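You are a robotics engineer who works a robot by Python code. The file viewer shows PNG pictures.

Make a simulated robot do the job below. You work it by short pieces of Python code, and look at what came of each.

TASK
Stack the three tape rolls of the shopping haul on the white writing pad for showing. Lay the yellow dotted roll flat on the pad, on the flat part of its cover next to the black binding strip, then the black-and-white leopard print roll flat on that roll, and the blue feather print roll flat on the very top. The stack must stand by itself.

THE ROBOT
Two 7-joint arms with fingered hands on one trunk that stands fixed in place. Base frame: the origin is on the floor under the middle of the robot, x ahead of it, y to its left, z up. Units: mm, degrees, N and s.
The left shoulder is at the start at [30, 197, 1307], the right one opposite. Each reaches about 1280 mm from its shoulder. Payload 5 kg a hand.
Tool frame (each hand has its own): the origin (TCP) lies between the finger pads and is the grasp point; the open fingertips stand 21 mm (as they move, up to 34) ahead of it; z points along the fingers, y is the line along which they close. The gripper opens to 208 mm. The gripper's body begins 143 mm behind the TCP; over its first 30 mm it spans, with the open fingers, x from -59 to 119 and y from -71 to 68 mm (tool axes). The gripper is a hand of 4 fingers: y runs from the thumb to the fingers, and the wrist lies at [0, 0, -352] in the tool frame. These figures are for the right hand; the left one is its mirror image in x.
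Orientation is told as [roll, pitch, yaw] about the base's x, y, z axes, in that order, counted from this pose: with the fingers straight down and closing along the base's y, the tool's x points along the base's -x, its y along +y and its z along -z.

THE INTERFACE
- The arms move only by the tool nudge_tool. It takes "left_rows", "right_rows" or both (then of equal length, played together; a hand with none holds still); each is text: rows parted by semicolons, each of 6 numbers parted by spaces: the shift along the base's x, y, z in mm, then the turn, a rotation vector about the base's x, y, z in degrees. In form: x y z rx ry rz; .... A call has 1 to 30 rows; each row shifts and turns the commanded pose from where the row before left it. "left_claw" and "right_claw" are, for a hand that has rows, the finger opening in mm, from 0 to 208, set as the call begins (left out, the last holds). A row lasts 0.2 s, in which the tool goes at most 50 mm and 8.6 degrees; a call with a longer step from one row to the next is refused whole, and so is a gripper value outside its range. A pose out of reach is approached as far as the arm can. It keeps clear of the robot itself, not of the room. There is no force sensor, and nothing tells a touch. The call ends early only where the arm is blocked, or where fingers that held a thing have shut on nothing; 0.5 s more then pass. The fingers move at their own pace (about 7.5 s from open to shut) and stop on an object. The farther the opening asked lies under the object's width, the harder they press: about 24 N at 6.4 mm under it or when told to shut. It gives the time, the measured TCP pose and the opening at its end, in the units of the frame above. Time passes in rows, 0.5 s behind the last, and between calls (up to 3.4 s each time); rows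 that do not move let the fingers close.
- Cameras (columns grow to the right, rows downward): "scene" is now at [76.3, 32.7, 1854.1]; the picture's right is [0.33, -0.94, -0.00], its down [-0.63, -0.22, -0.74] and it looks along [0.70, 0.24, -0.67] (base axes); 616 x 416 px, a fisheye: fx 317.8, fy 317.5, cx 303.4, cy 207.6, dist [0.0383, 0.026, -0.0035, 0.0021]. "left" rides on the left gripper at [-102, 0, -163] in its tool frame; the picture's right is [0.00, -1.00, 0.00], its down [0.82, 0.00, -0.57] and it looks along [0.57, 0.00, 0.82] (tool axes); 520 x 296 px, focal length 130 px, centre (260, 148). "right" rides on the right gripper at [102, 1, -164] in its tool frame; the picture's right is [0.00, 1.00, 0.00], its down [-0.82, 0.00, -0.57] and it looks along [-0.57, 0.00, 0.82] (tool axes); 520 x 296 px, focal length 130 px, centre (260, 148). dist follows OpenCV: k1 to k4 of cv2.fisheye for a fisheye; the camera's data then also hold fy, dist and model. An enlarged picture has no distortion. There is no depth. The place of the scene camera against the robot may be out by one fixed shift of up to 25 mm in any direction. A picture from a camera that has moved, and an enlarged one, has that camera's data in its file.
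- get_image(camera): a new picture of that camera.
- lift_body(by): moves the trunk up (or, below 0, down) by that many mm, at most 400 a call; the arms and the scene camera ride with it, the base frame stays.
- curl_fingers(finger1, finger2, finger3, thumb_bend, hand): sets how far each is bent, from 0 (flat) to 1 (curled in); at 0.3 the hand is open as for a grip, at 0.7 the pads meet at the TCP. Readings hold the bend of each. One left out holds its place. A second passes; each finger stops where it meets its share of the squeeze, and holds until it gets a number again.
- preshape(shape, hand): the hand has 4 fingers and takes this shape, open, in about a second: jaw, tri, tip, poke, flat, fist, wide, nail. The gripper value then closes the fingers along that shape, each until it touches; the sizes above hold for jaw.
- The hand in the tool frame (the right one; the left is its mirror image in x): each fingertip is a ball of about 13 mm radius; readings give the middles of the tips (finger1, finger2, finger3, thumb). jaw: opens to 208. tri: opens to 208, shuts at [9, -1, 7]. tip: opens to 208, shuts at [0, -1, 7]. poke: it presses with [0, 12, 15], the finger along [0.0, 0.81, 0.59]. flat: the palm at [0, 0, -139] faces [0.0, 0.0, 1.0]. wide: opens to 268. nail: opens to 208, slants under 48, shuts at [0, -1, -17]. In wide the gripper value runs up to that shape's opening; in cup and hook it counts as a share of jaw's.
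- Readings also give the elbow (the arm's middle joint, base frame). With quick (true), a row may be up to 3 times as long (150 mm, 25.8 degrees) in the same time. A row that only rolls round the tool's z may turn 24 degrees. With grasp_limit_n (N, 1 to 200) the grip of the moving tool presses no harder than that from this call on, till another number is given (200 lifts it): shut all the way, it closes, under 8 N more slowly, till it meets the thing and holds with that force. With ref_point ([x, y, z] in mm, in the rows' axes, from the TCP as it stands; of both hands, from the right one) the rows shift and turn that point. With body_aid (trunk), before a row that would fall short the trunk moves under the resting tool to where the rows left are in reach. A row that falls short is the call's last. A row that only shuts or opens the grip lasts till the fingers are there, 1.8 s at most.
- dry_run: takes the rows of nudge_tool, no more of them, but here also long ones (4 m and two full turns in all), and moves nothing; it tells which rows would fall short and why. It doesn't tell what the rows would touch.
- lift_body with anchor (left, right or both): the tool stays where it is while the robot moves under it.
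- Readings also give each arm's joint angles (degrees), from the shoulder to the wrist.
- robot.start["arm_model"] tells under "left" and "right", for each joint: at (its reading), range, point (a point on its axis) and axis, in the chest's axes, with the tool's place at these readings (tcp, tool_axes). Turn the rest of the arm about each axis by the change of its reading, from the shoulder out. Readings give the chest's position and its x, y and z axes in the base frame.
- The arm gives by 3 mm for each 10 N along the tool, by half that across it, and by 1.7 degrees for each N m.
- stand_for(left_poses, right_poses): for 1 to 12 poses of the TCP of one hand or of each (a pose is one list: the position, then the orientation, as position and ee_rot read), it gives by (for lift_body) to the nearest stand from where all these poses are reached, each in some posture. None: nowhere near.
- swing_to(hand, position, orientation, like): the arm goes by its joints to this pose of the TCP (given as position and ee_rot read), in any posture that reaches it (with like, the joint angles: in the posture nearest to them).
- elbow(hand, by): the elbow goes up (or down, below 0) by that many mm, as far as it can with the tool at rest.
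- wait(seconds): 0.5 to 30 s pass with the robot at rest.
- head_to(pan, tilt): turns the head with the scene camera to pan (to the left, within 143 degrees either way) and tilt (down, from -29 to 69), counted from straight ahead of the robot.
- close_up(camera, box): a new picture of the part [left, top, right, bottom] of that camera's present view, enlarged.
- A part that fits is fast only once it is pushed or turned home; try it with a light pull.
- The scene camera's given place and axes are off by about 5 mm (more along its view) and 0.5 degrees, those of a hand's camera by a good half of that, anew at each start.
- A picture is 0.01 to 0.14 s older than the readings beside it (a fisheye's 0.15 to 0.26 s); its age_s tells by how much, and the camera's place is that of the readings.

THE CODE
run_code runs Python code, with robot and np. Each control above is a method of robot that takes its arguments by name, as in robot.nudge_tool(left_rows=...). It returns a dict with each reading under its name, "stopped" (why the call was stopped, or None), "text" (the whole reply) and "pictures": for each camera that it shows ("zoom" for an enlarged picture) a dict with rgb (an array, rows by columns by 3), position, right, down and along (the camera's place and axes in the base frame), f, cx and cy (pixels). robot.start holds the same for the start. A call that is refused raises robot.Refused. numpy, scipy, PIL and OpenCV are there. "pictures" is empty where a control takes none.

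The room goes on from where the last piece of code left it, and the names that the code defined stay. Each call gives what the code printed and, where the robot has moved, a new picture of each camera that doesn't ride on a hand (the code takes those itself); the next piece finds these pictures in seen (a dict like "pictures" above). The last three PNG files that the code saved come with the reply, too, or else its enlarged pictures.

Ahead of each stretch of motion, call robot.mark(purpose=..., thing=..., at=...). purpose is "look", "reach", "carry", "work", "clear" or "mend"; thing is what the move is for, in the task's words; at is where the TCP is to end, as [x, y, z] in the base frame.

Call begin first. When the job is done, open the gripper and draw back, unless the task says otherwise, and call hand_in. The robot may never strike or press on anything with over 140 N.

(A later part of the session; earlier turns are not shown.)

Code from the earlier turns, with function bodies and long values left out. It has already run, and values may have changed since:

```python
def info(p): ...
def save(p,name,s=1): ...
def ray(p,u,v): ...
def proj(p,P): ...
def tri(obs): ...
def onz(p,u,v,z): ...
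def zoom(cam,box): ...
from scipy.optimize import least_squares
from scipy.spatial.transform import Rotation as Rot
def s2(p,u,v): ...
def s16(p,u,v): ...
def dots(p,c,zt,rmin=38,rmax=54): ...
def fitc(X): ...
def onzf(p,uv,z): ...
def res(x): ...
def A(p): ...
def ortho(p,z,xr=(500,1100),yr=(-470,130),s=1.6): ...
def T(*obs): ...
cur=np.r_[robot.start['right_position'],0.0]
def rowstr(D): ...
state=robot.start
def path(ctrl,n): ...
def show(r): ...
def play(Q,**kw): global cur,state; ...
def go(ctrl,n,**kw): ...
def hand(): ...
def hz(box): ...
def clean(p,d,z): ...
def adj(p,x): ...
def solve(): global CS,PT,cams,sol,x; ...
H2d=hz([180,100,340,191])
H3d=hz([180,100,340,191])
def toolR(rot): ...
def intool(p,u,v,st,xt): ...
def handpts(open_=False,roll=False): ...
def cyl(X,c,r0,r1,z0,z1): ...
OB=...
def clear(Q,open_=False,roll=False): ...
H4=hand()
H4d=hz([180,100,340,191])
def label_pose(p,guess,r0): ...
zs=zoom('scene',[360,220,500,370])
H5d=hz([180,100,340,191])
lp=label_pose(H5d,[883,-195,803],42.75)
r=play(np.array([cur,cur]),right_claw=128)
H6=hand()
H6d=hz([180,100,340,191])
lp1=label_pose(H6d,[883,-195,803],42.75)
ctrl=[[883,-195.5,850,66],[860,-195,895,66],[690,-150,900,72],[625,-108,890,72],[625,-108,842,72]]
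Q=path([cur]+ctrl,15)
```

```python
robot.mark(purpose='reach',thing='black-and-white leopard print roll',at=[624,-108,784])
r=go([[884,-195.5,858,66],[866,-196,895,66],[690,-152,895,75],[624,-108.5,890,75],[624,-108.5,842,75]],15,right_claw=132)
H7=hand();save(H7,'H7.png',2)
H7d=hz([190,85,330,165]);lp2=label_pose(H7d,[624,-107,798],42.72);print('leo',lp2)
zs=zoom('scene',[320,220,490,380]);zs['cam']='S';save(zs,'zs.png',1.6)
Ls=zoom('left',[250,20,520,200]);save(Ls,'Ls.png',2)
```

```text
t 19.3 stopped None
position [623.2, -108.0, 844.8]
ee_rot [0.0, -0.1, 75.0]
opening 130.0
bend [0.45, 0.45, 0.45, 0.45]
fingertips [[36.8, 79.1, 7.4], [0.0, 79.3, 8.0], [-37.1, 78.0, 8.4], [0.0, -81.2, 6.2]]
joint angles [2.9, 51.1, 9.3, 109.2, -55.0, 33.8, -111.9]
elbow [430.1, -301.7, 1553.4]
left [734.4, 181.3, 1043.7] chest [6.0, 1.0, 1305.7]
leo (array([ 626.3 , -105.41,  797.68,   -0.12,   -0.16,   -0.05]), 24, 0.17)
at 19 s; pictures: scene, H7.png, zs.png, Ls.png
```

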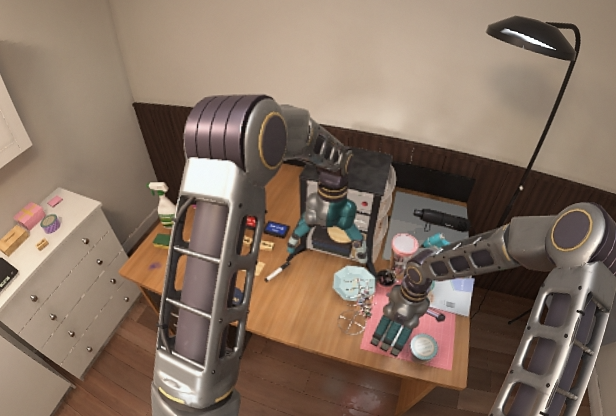

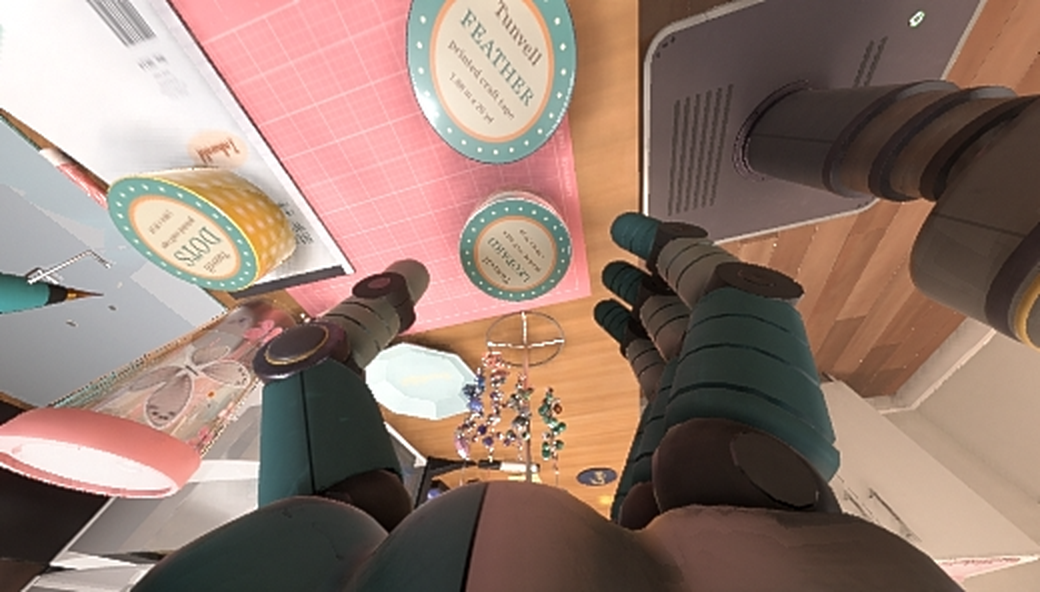

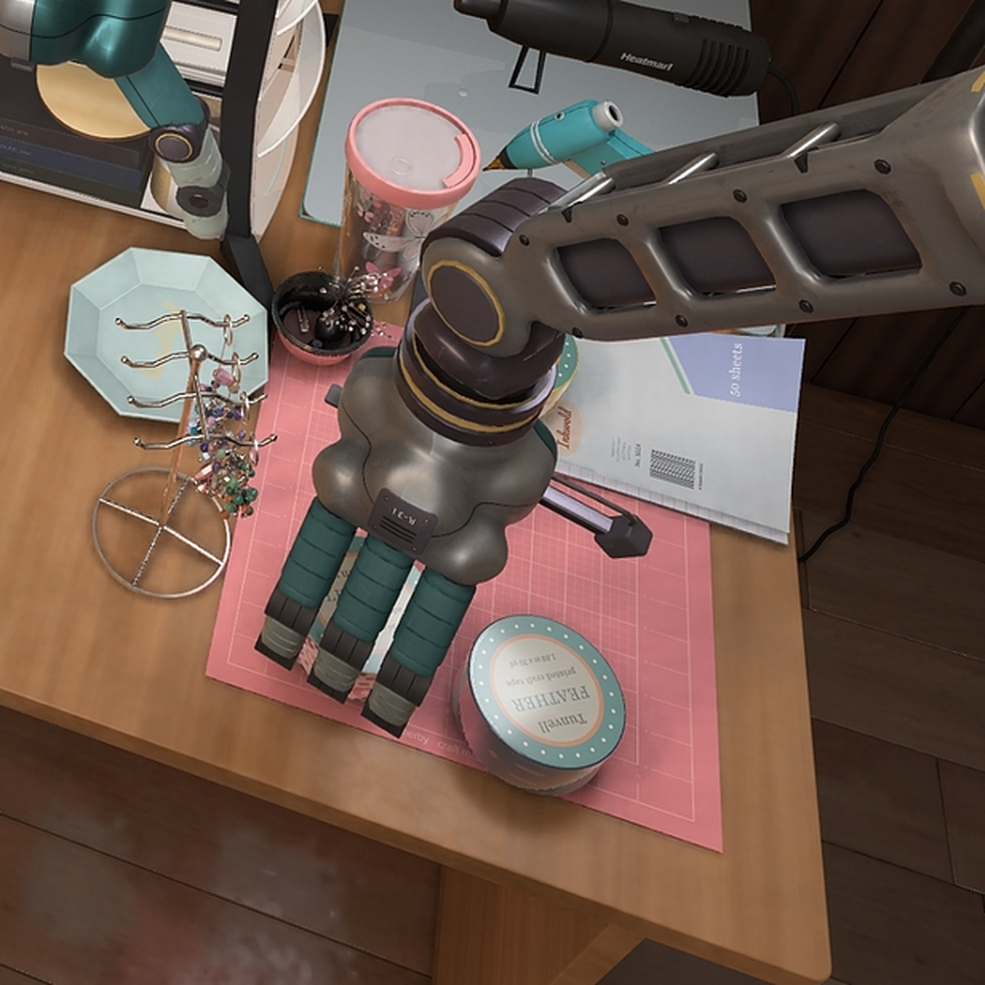

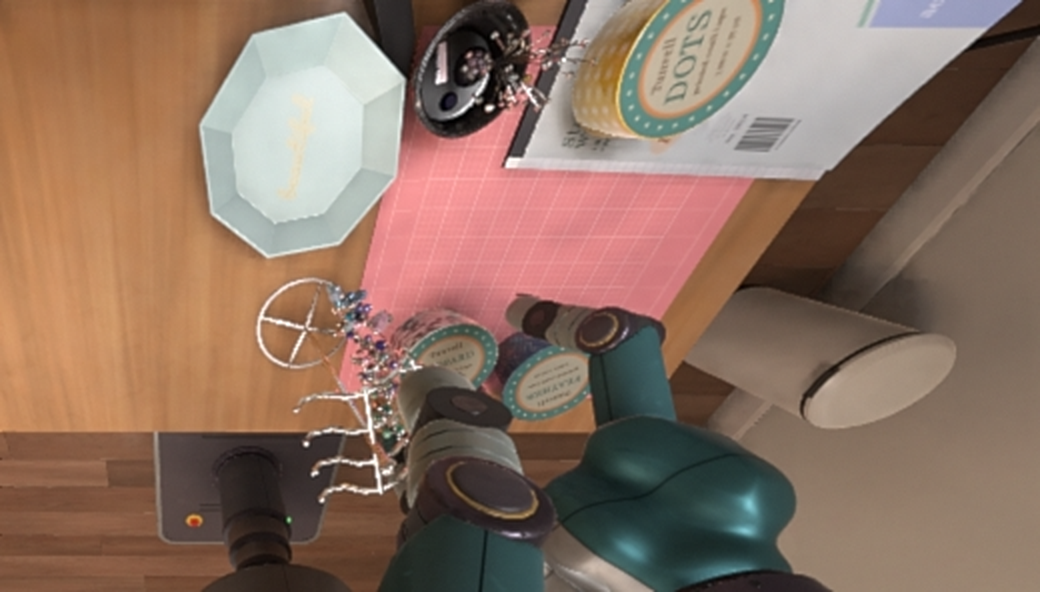

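```python
robot.mark(purpose='reach',thing='black-and-white leopard print roll',at=[625,-106.5,784])
r=go([[625.2,-106.5,815,75],[625.2,-106.5,783.5,75]],5)
assert r['stopped'] is None
r=play(np.array([cur,cur]),right_claw=0,grasp_limit_n=18)
H8=hand();save(H8,'H8.png',2)
H8d=hz([180,100,340,191]);lp2=label_pose(H8d,[626,-106,798],42.72);print('leo',lp2)
OB.pop('leo')
ctrl=[[627,-110,850,75],[680,-150,890,73],[830,-205,895,66],[883,-194.5,888,66],[883,-194.5,855,66]]
Q=path([cur]+ctrl,16);print(Q);print(clear(path([cur]+ctrl,80),False,True))
```

```text
t 20.7 stopped None
position [625.1, -107.0, 786.2]
ee_rot [0.1, -0.1, 75.0]
opening 130.0
bend [0.45, 0.45, 0.45, 0.45]
fingertips [[36.8, 79.1, 7.4], [0.0, 79.3, 8.0], [-37.1, 78.0, 8.4], [0.0, -81.2, 6.2]]
joint angles [2.2, 57.0, 6.1, 106.8, -58.5, 29.7, -109.1]
elbow [452.7, -285.3, 1513.0]
left [734.4, 181.3, 1043.8] chest [6.0, 1.0, 1305.7]
t 24.0 stopped None
position [625.4, -106.8, 786.6]
ee_rot [0.1, -0.2, 75.0]
opening 86.3
bend [0.57, 0.52, 0.57, 0.51]
fingertips [[37.2, 47.2, 9.1], [0.3, 59.6, 7.7], [-36.4, 48.2, 8.3], [-0.1, -64.0, 5.9]]
joint angles [2.2, 56.9, 6.2, 106.7, -58.4, 29.8, -109.2]
elbow [452.7, -285.3, 1513.0]
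left [734.8, 182.4, 1043.2] chest [6.1, 1.0, 1305.7]
leo (array([ 626.91, -106.58,  797.98,   -0.18,   -0.09,   -0.03]), 23, 0.26)
[[ 625.2  -106.5   783.5    75.  ]
 [ 625.34 -106.74  787.54   75.  ]
 [ 626.13 -107.68  798.92   74.98]
 [ 628.75 -110.11  816.33   74.9 ]
 [ 635.53 -115.43  837.65   74.65]
 [ 649.69 -125.19  858.54   74.1 ]
 [ 671.96 -138.64  873.71   73.18]
 [ 699.35 -152.89  882.83   72.  ]
 [ 729.29 -166.13  888.36   70.68]
 [ 760.24 -177.75  891.4    69.34]
 [ 791.01 -187.15  892.57   68.11]
 [ 820.51 -193.58  892.36   67.1 ]
 [ 847.44 -196.31  890.43   66.43]
 [ 869.23 -196.07  883.5    66.1 ]
 [ 880.48 -194.92  870.19   66.01]
 [ 882.86 -194.53  859.05   66.  ]
 [ 883.   -194.5   855.     66.  ]]
{'tumbler': (36.2, 74), 'pins': (22.5, 80), 'hook1': (20.3, 1), 'hook2': (37.2, 0), 'hook4': (56.4, 2), 'feather': (19.2, 19), 'curl': (150.2, 79), 'gun': (51.5, 80), 'stack': (15.0, 80)}
at 24 s; pictures: scene, H8.png
```

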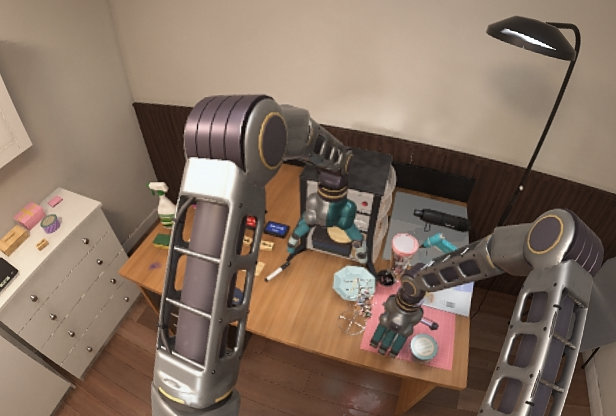

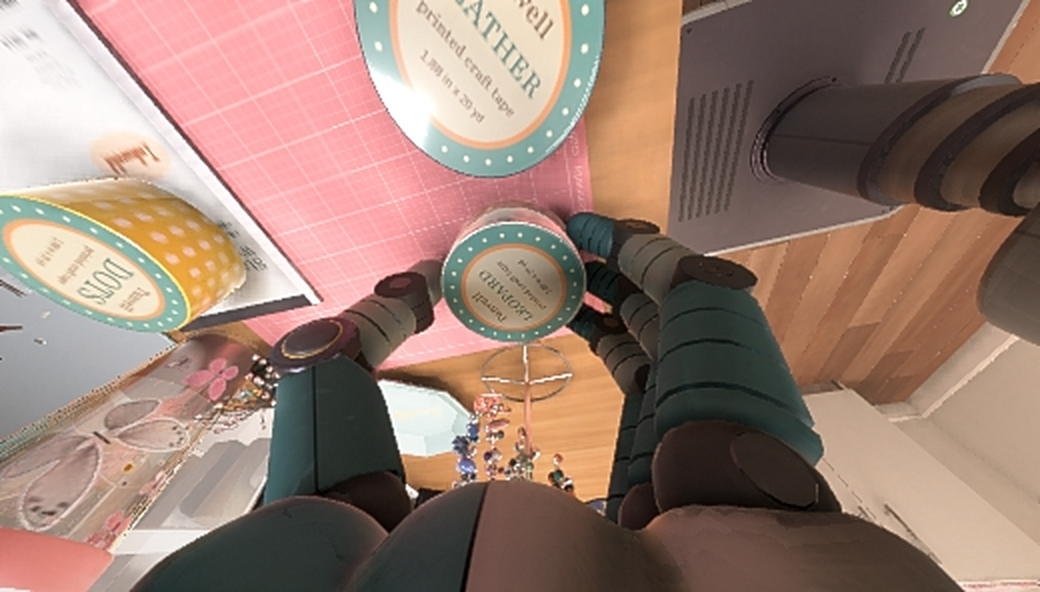

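```python
robot.mark(purpose='carry',thing='black-and-white leopard print roll',at=[883,-194.5,837])
r=go(ctrl,16)
H9=hand();save(H9,'H9.png',2)
H9d=hz([170,80,350,182]);save(H9d,'H9d.png',2);lp2=label_pose(H9d,[884,-194,870],42.72);print('leo',lp2)
Ls=zoom('left',[360,0,520,91]);Ls['cam']='L';save(Ls,'Ls.png',2)
print('left cam: dots',label_pose(Ls,[884,-194,805],42.75))
```

```text
t 27.7 stopped None
position [882.8, -192.5, 857.8]
ee_rot [0.2, -0.1, 66.2]
opening 86.3
bend [0.57, 0.52, 0.57, 0.52]
fingertips [[36.2, 45.6, 9.3], [-0.7, 59.3, 7.5], [-37.4, 46.5, 8.2], [-0.1, -64.0, 5.9]]
joint angles [9.5, 69.9, 16.7, 56.3, -41.8, 60.6, -136.9]
elbow [489.7, -301.3, 1404.9]
left [734.8, 182.1, 1043.3] chest [6.0, -1.0, 1304.3]
leo (array([ 884.35, -195.48,  862.76,   -0.37,   -1.12,   -0.39]), 22, 0.34)
Traceback (most recent call last):
  File "code22", line 6, in <module>
    print('left cam: dots',label_pose(Ls,[884,-194,805],42.75))
                           ~~~~~~~~~~^^^^^^^^^^^^^^^^^^^^^^^^^
  File "code17", line 6, in label_pose
    p=A(p);d=dots(p,np.array(guess[:2]),guess[2]);d,c,r=clean(p,d,guess[2])
                                                        ~~~~~^^^^^^^^^^^^^^
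  File "code13", line 11, in clean
    return d,c,r
             ^
UnboundLocalError: cannot access local variable 'c' where it is not associated with a value
at 28 s; pictures: scene, H9.png, H9d.png, Ls.png
```

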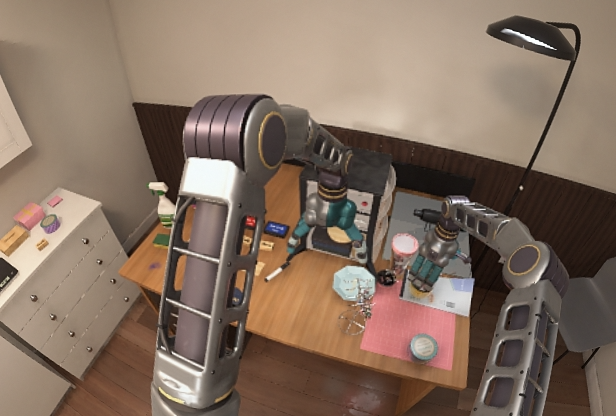

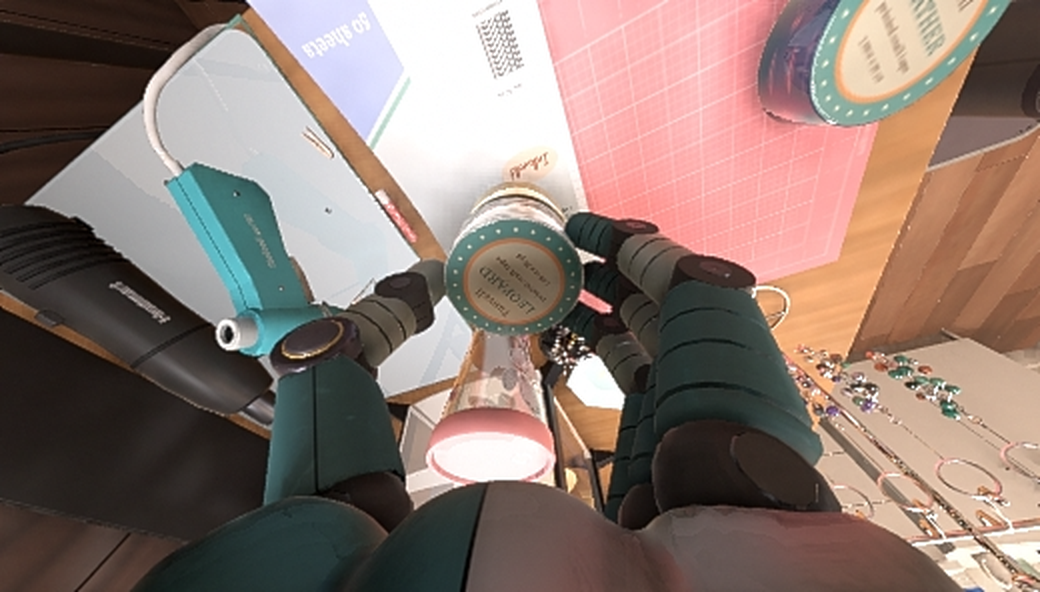

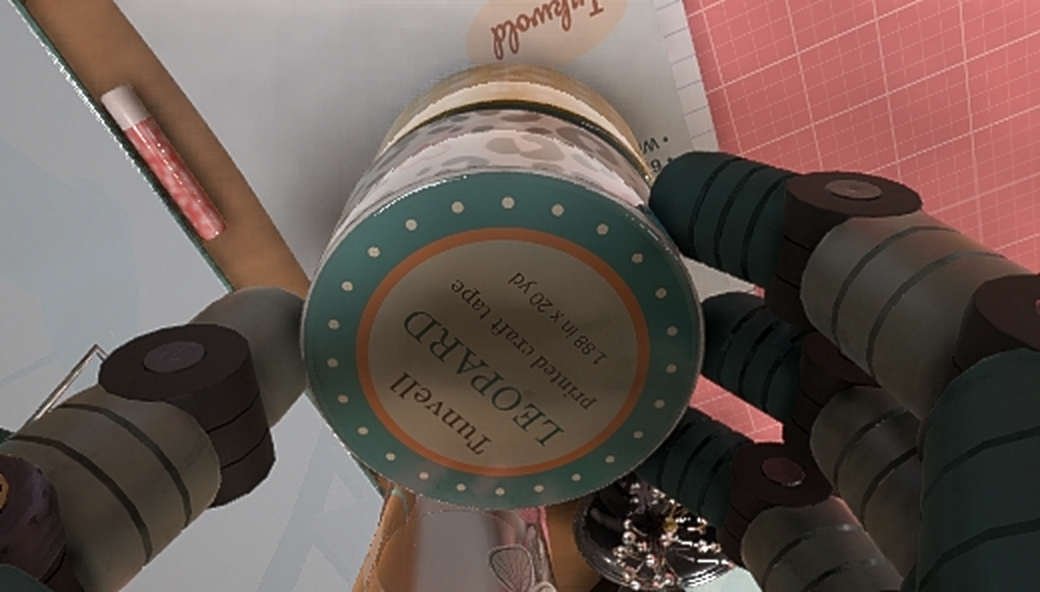

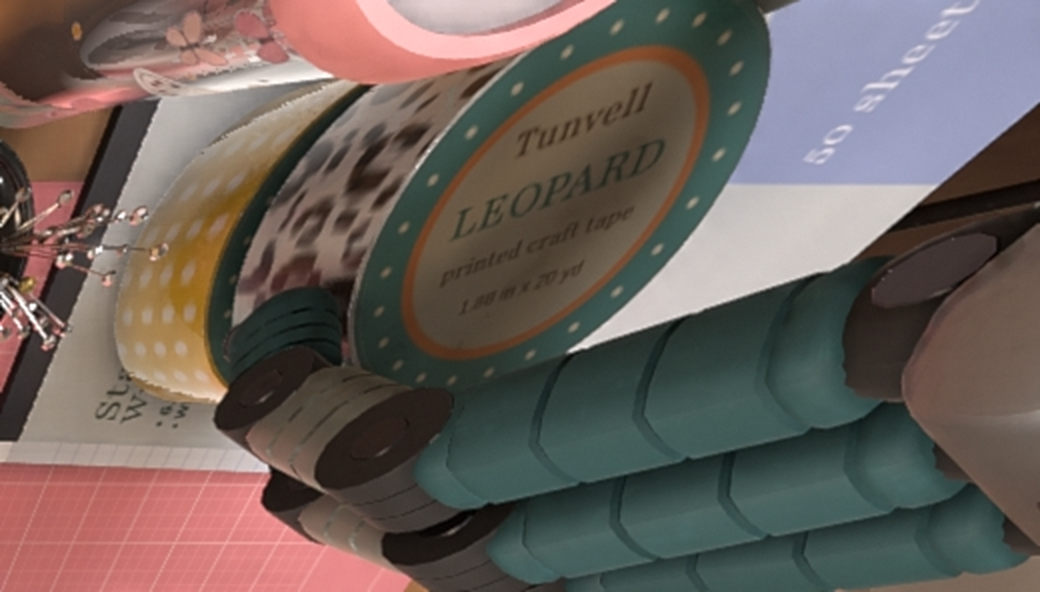

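```python
H9d=hz([170,80,350,182]);lp2=label_pose(H9d,[884,-194,862],42.72);print('leo',lp2)
dz=np.clip(lp2[0][2]-853.3,0,12)
tgt=[cur[0]+0.8,cur[1]+0.8,cur[2]-dz-0.3,66]
robot.mark(purpose='carry',thing='black-and-white leopard print roll',at=[float(v) for v in tgt[:3]])
r=go([tgt],3)
H10d=hz([170,80,350,182]);lp=label_pose(H10d,[885,-194,853],42.72);print('down',lp)
assert r['stopped'] is None and lp[0][2]<856
robot.mark(purpose='clear',thing='black-and-white leopard print roll',at=[float(v) for v in tgt[:3]])
r=play(np.array([cur,cur]),right_claw=130)
H11d=hz([170,80,350,182]);save(H11d,'H11d.png',2);lp2=label_pose(H11d,[885,-194,853],42.72);print('free',lp2)
Ls=zoom('left',[360,0,520,91]);Ls['cam']='L';save(Ls,'Ls.png',2)
```

```text
leo (array([ 884.36, -195.47,  862.75,   -0.33,   -1.12,   -0.35]), 21, 0.33)
t 28.7 stopped None
position [883.0, -191.8, 848.3]
ee_rot [0.3, -0.1, 66.2]
opening 86.3
bend [0.57, 0.52, 0.57, 0.52]
fingertips [[36.2, 45.6, 9.3], [-0.7, 59.3, 7.5], [-37.4, 46.5, 8.2], [-0.1, -64.0, 5.9]]
joint angles [9.5, 70.7, 16.6, 55.8, -41.9, 60.2, -136.9]
elbow [489.7, -296.6, 1398.8]
left [735.0, 182.0, 1043.1] chest [6.2, -0.9, 1304.2]
down (array([ 885.77, -193.66,  853.1 ,   -0.35,   -1.06,   -0.36]), 21, 0.31)
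t 30.3 stopped None
position [882.8, -191.9, 848.6]
ee_rot [0.2, -0.2, 66.2]
opening 130.5
bend [0.45, 0.45, 0.45, 0.45]
fingertips [[36.5, 76.5, 8.7], [0.0, 78.2, 7.6], [-37.1, 77.8, 8.9], [0.2, -82.0, 6.1]]
joint angles [9.5, 70.6, 16.6, 55.9, -41.9, 60.1, -136.8]
elbow [491.8, -297.2, 1395.0]
left [734.9, 182.0, 1043.2] chest [6.0, -0.9, 1304.2]
free (array([ 886.27, -193.64,  852.2 ,   -0.16,   -0.05,   -0.05]), 20, 0.3)
at 30 s; pictures: scene, H11d.png, Ls.png
```

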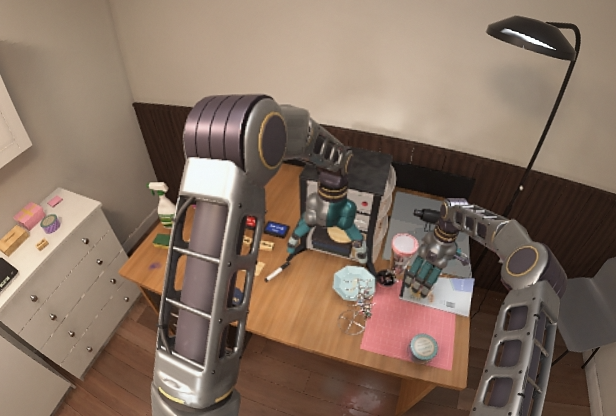

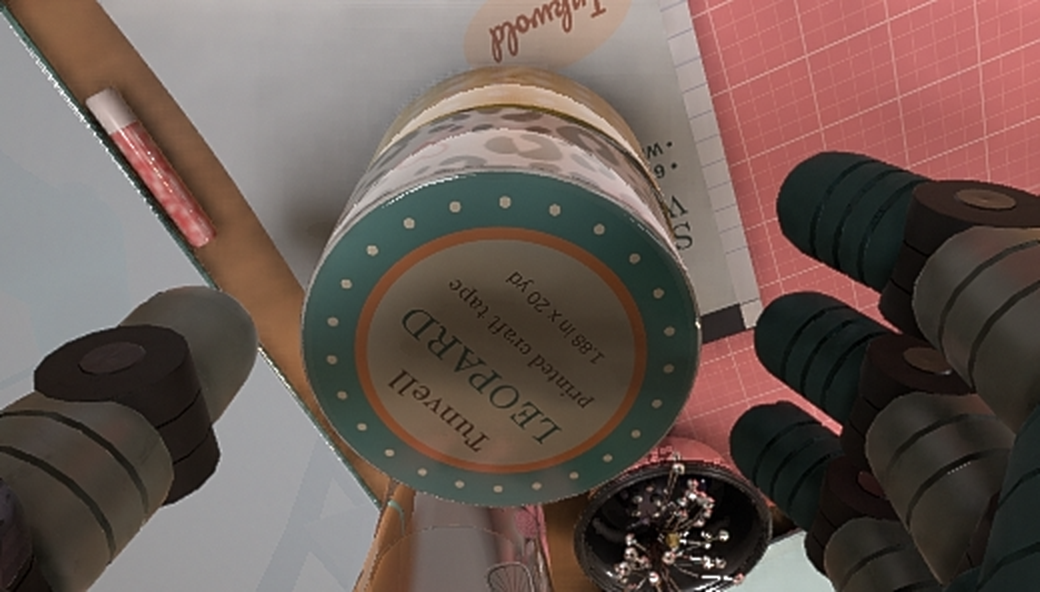

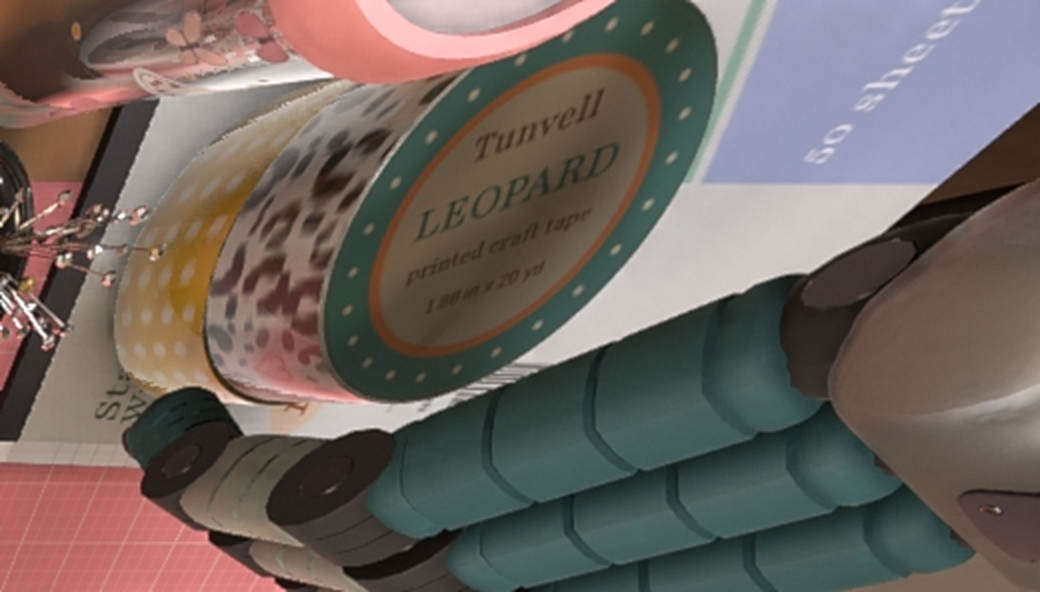

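```python
OB['stack']=((885.5,-194),51,51,750,853)
ctrl=[[884.5,-195,905,66],[866,-198,940,66],[680,-226,905,66],[604.8,-231.5,885,66],[604.8,-231.5,838,66]]
cl=clear(path([cur]+ctrl,80),True);print(cl)
assert min(v[0] for v in cl.values())>8
robot.mark(purpose='reach',thing='blue feather print roll',at=[605,-231.5,780])
r=go(ctrl,15,right_claw=135)
H12=hand();save(H12,'H12.png',2)
H12d=hz([190,85,330,165]);lp3=label_pose(H12d,[605,-231,798],43.6);print('feather',lp3)
```

```text
{'tumbler': (58.3, 0), 'pins': (21.4, 3), 'hook1': (111.0, 46), 'hook2': (117.0, 41), 'hook4': (119.0, 34), 'feather': (26.0, 80), 'curl': (141.5, 0), 'gun': (38.9, 1), 'stack': (10.3, 0)}
t 33.6 stopped None
position [605.7, -229.6, 841.1]
ee_rot [0.2, -0.2, 66.2]
opening 133.9
bend [0.44, 0.44, 0.44, 0.44]
fingertips [[36.9, 80.0, 7.8], [-0.1, 80.5, 8.6], [-36.4, 78.9, 8.9], [0.2, -82.0, 6.1]]
joint angles [11.9, 45.8, 6.2, 112.9, -54.8, 30.0, -113.8]
elbow [398.5, -367.2, 1565.0]
left [735.5, 182.7, 1044.2] chest [5.5, -0.0, 1305.0]
feather (array([ 606.76, -231.03,  799.  ,   -0.07,    0.13,    0.02]), 24, 0.21)
at 34 s; pictures: scene, H12.png
```

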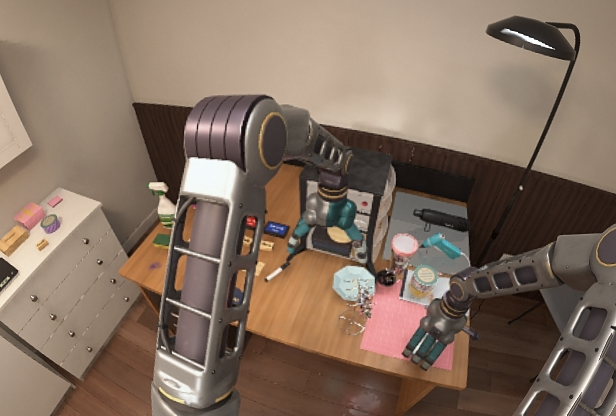

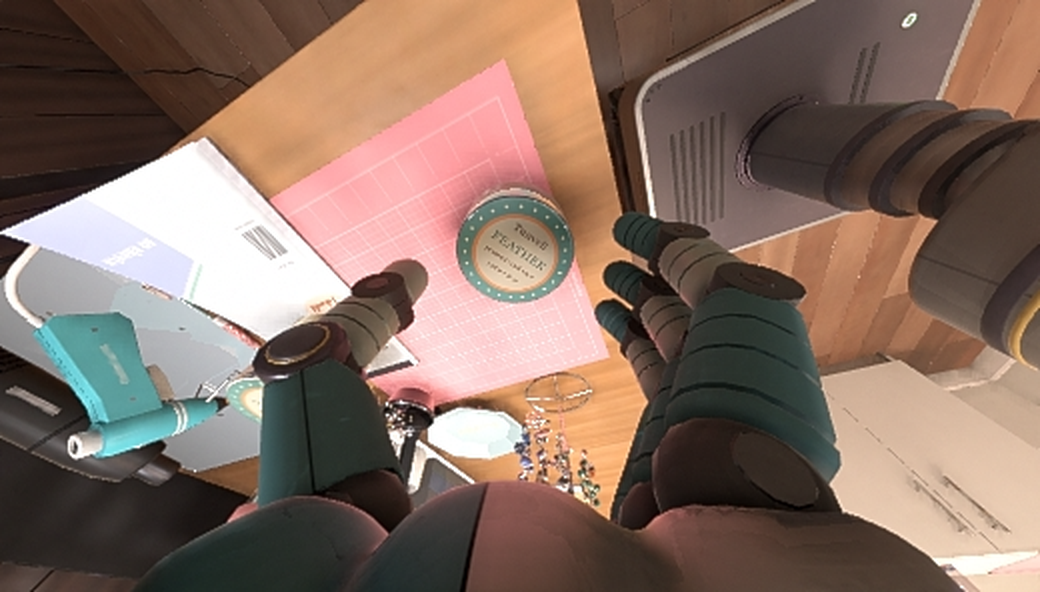

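```python
zs=zoom('scene',[385,245,475,335]);zs['cam']='S';save(zs,'zs.png',1.6)
robot.mark(purpose='reach',thing='blue feather print roll',at=[605,-231.8,779])
r=go([[604.8,-231.8,779,66]],5)
assert r['stopped'] is None
r=play(np.array([cur,cur]),right_claw=0,grasp_limit_n=24)
H13=hand();save(H13,'H13.png',2)
H13d=hz([180,100,340,191]);lp3=label_pose(H13d,[606,-231,798],43.6);print('feather',lp3)
OB.pop('feather')
ctrl=[[608,-231.5,860,66],[670,-225,935,66],[830,-203,945,66],[883.5,-194.5,938,66],[883.5,-194.5,902,66]]
Q=path([cur]+ctrl,17);print(Q);print(clear(path([cur]+ctrl,80),False,True))
```

```text
t 35.0 stopped None
position [604.5, -231.1, 781.6]
ee_rot [0.3, -0.2, 66.2]
opening 133.9
bend [0.44, 0.44, 0.44, 0.44]
fingertips [[36.9, 80.0, 7.8], [-0.1, 80.5, 8.6], [-36.4, 78.9, 8.9], [0.2, -82.0, 6.1]]
joint angles [11.1, 51.9, 2.5, 110.7, -58.7, 25.3, -110.4]
elbow [429.8, -357.4, 1524.7]
left [735.5, 182.7, 1044.3] chest [5.6, -0.1, 1305.0]
t 38.3 stopped None
position [604.8, -231.0, 781.8]
ee_rot [0.3, -0.2, 66.2]
opening 88.2
bend [0.57, 0.52, 0.57, 0.51]
fingertips [[37.1, 45.6, 8.1], [-0.2, 59.2, 8.5], [-37.2, 48.7, 8.2], [0.9, -66.7, 6.2]]
joint angles [11.0, 51.9, 2.5, 110.7, -58.7, 25.4, -110.4]
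elbow [429.8, -357.4, 1524.7]
left [735.5, 182.7, 1044.1] chest [5.6, -0.0, 1304.9]
feather (array([ 606.85, -231.92,  798.27,   -0.3 ,   -0.22,   -0.12]), 23, 0.22)
[[ 604.8  -231.8   779.     66.  ]
 [ 604.98 -231.78  782.97   66.  ]
 [ 605.77 -231.7   794.21   66.  ]
 [ 607.91 -231.48  811.67   66.  ]
 [ 612.71 -230.98  834.08   66.  ]
 [ 622.15 -229.95  859.66   66.  ]
 [ 638.58 -228.09  885.47   66.  ]
 [ 663.04 -225.19  907.51   66.  ]
 [ 693.52 -221.39  923.31   66.  ]
 [ 726.85 -217.02  933.3    66.  ]
 [ 760.7  -212.44  938.83   66.  ]
 [ 793.45 -207.87  941.2    66.  ]
 [ 823.86 -203.5   941.52   66.  ]
 [ 850.79 -199.52  939.47   66.  ]
 [ 871.74 -196.33  931.29   66.  ]
 [ 881.46 -194.82  917.04   66.  ]
 [ 883.38 -194.52  905.97   66.  ]
 [ 883.5  -194.5   902.     66.  ]]
{'tumbler': (31.3, 73), 'pins': (51.3, 80), 'hook1': (115.9, 39), 'hook2': (122.9, 44), 'hook4': (125.5, 51), 'curl': (161.1, 80), 'gun': (67.1, 80), 'stack': (15.0, 80)}
at 38 s; pictures: scene, zs.png, H13.png
```

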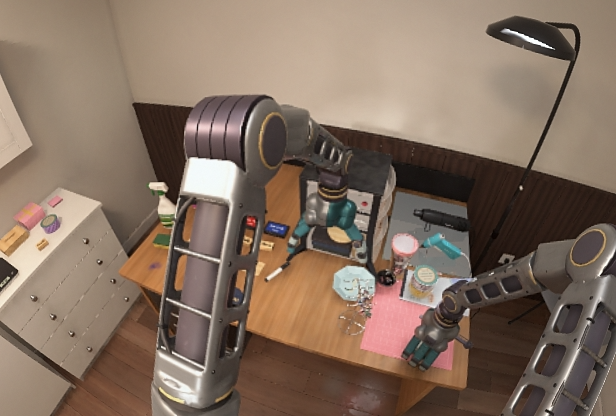

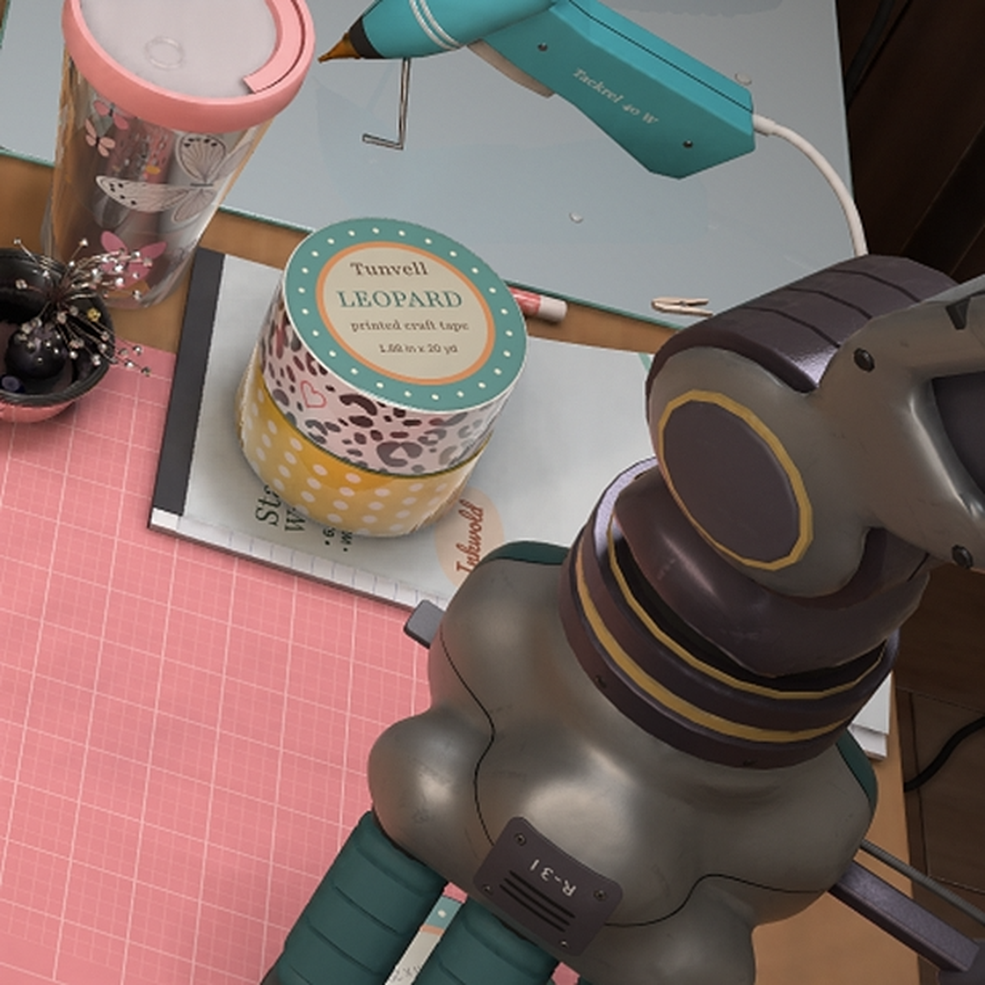

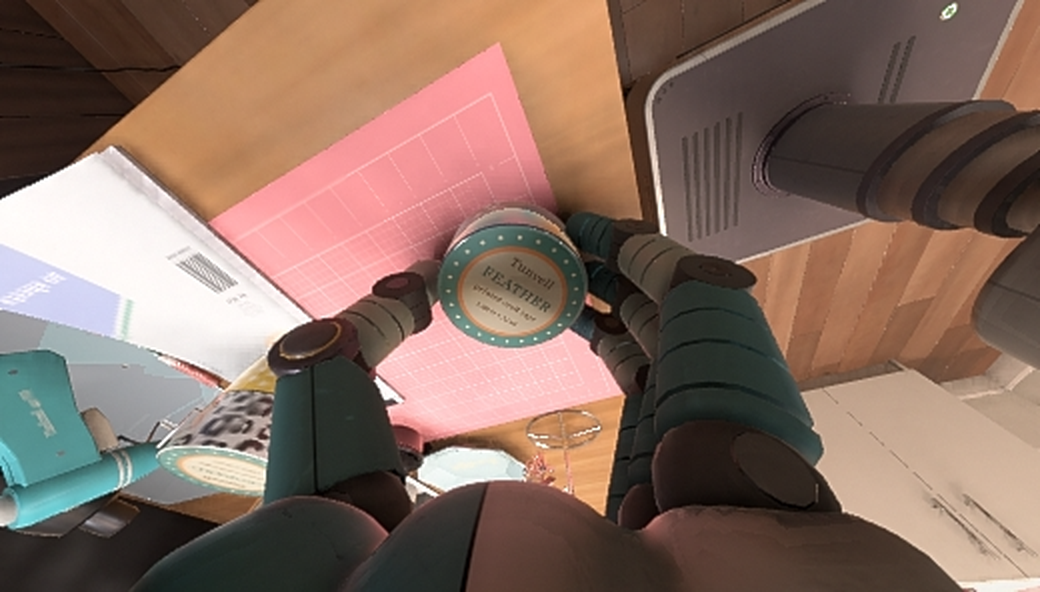

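```python
robot.mark(purpose='carry',thing='blue feather print roll',at=[883.5,-194.5,882])
r=go(ctrl,17)
H14d=hz([170,80,350,182]);save(H14d,'H14d.png',2)
Ls=zoom('left',[360,0,520,91]);Ls['cam']='L';save(Ls,'Ls.png',2)
lp3=label_pose(H14d,[885,-194,920],43.6);print('feather',lp3)
```

```text
t 42.0 stopped None
position [882.3, -193.5, 903.8]
ee_rot [0.2, 0.1, 65.8]
opening 88.3
bend [0.57, 0.52, 0.57, 0.51]
fingertips [[37.1, 45.6, 8.1], [-0.2, 59.2, 8.5], [-37.2, 48.7, 8.2], [0.9, -66.7, 6.2]]
joint angles [8.5, 66.6, 17.1, 57.1, -40.8, 63.4, -136.6]
elbow [482.2, -300.1, 1429.3]
left [735.6, 183.1, 1044.1] chest [6.6, 0.6, 1305.0]
feather (array([ 886.69, -195.01,  920.95,   -0.62,   -0.01,   -0.1 ]), 24, 0.25)
at 42 s; pictures: scene, H14d.png, Ls.png
```

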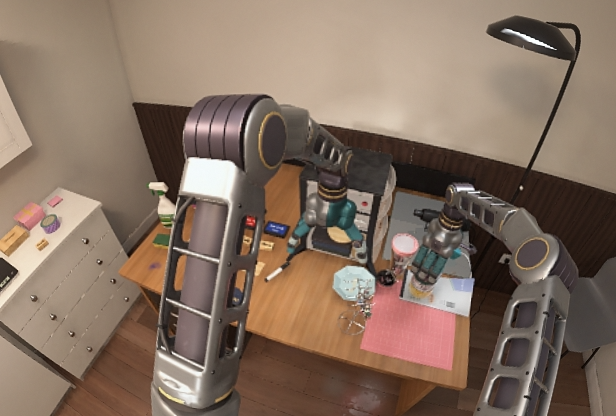

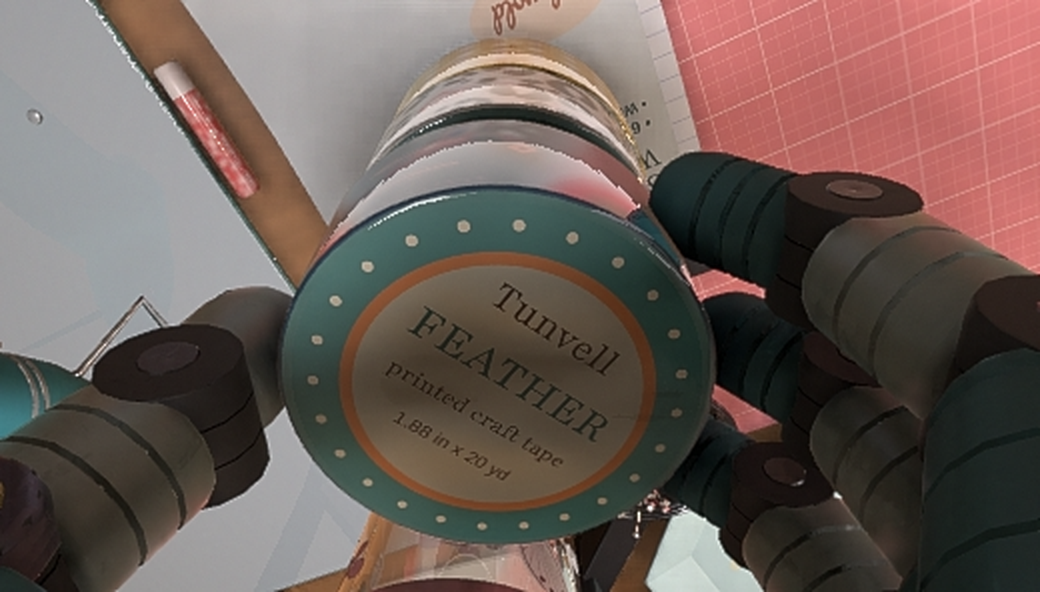

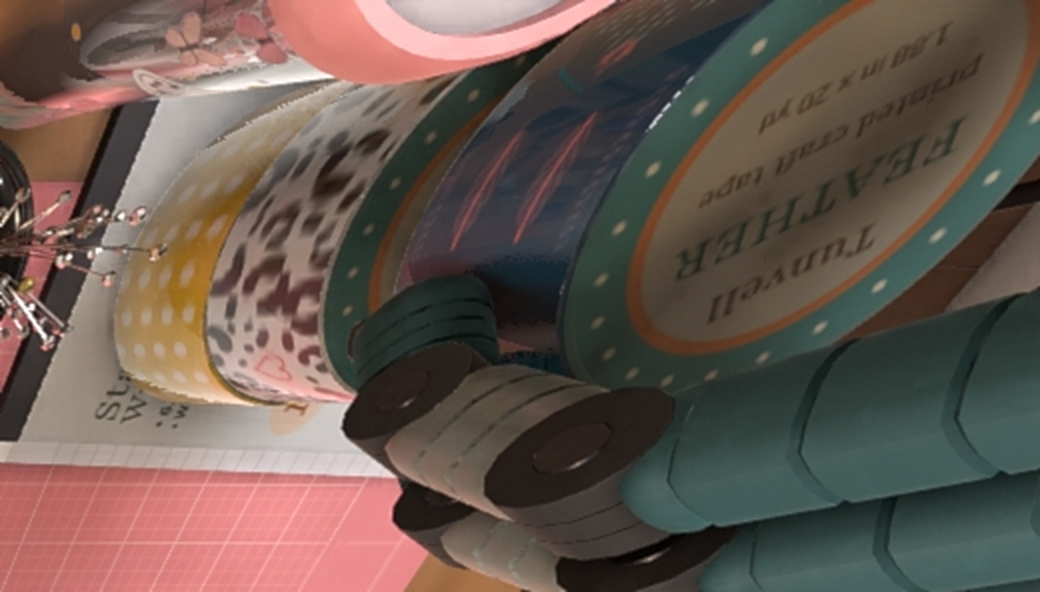

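```python
tgt=[cur[0]-0.6,cur[1]+0.8,cur[2]-21.4,66]
robot.mark(purpose='carry',thing='blue feather print roll',at=[float(v) for v in tgt[:3]])
r=go([tgt],5)
H15d=hz([170,80,350,182]);lp=label_pose(H15d,[886,-194,900],43.6);print('down',lp)
assert r['stopped'] is None and lp[0][2]<902.5
robot.mark(purpose='clear',thing='blue feather print roll',at=[float(v) for v in tgt[:3]])
r=play(np.array([cur,cur]),right_claw=135)
H16d=hz([170,80,350,182]);save(H16d,'H16d.png',2);lp3=label_pose(H16d,[886,-194,900],43.6);print('free',lp3)
Ls=zoom('left',[360,0,520,91]);Ls['cam']='L';save(Ls,'Ls.png',2)
```

```text
t 43.5 stopped None
position [882.7, -192.5, 884.5]
ee_rot [0.1, 0.1, 65.8]
opening 88.3
bend [0.57, 0.52, 0.57, 0.51]
fingertips [[37.1, 45.6, 8.1], [-0.2, 59.2, 8.5], [-37.2, 48.7, 8.2], [0.9, -66.7, 6.2]]
joint angles [8.8, 67.8, 16.6, 57.3, -41.2, 61.7, -136.3]
elbow [486.7, -300.5, 1422.8]
left [735.6, 182.9, 1044.1] chest [6.6, 0.5, 1305.1]
down (array([ 884.71, -194.21,  899.76,   -0.64,   -0.19,   -0.15]), 23, 0.26)
t 45.2 stopped None
position [882.7, -192.3, 885.0]
ee_rot [0.1, 0.0, 65.8]
opening 135.5
bend [0.44, 0.44, 0.44, 0.44]
fingertips [[36.7, 79.7, 8.7], [-0.1, 80.4, 8.2], [-37.3, 79.9, 9.3], [-0.6, -84.1, 4.9]]
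joint angles [8.8, 67.8, 16.7, 57.3, -41.1, 61.8, -136.3]
elbow [486.7, -300.5, 1422.8]
left [735.6, 183.0, 1044.1] chest [6.4, 0.6, 1305.0]
free (array([ 885.15, -194.23,  897.95,   -0.21,    0.07,   -0.01]), 23, 0.25)
at 45 s; pictures: scene, H16d.png, Ls.png
```

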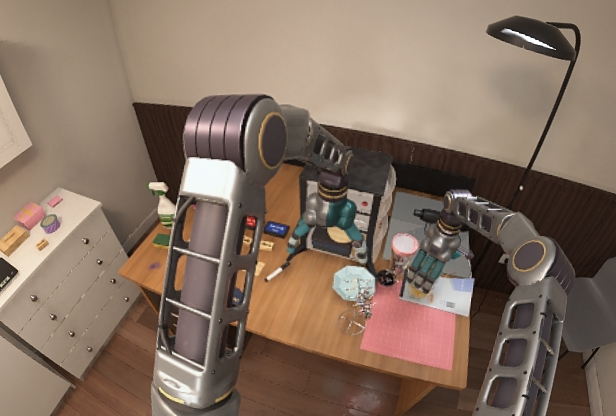

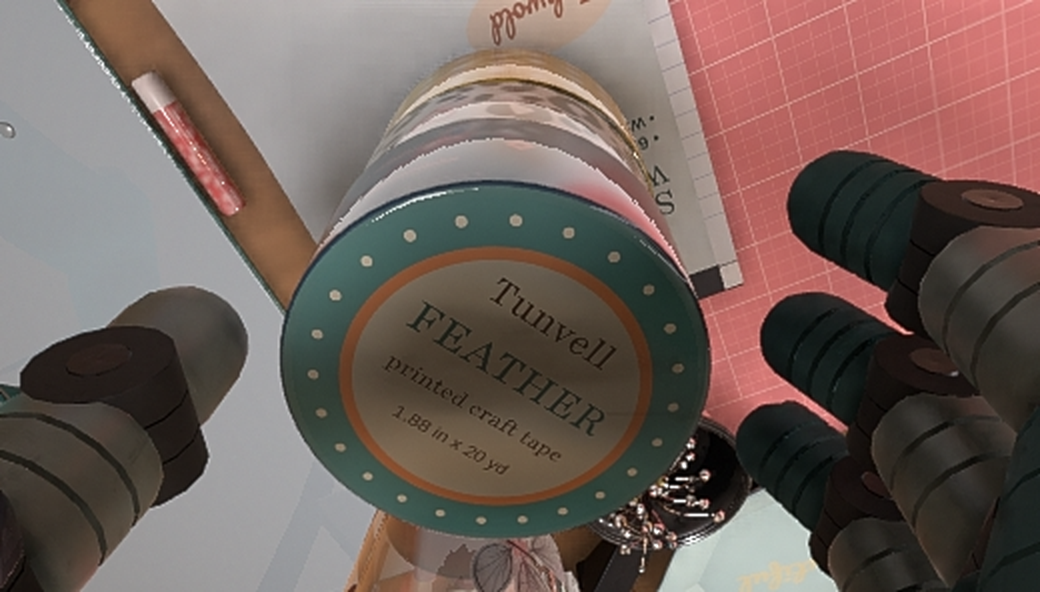

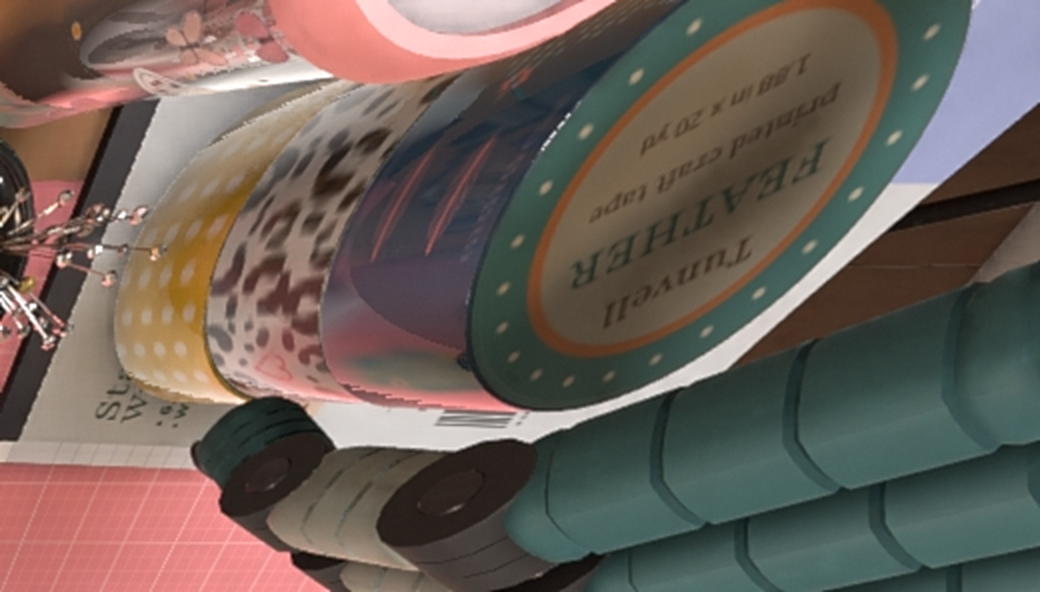

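```python
OB['stack']=((885.3,-194.2),52,52,750,900)
ctrl=[[884,-195,955,66],[875,-205,1000,66],[780,-310,1030,66],[700,-400,1040,66]]
cl=clear(path([cur]+ctrl,80),True);print(cl)
assert min(v[0] for v in cl.values())>8
robot.mark(purpose='clear',thing='stack of three tape rolls',at=[700,-400,1040])
r=go(ctrl,13,right_claw=170)
zf=zoom('scene',[325,215,490,380]);zf['cam']='S';save(zf,'zf.png',1.6)
zg=zoom('scene',[392,245,472,325]);zg['cam']='S';save(zg,'zg.png',1.6)
Hf=hand();save(Hf,'Hf.png',2)
print(label_pose(zg,[885,-194,899],43.6))
```

```text
{'tumbler': (71.9, 19), 'pins': (35.3, 0), 'hook1': (182.3, 0), 'hook2': (164.4, 0), 'hook4': (137.5, 1), 'curl': (151.1, 0), 'gun': (46.8, 0), 'stack': (8.6, 0)}
t 48.8 stopped None
position [700.5, -397.4, 1042.5]
ee_rot [0.1, 0.0, 65.8]
opening 168.9
bend [0.37, 0.38, 0.37, 0.38]
fingertips [[37.1, 97.5, 8.3], [-0.1, 96.6, 9.2], [-36.8, 97.3, 7.9], [-0.1, -101.4, 6.2]]
joint angles [26.4, 34.3, 18.7, 92.3, -37.0, 56.5, -145.6]
elbow [309.3, -440.1, 1614.6]
left [735.6, 182.2, 1044.2] chest [5.9, -0.7, 1304.6]
(array([ 883.79, -194.89,  899.89,   -0.16,   -0.01,   -0.08]), 24, 0.3)
at 49 s; pictures: scene, zf.png, zg.png, Hf.png
```

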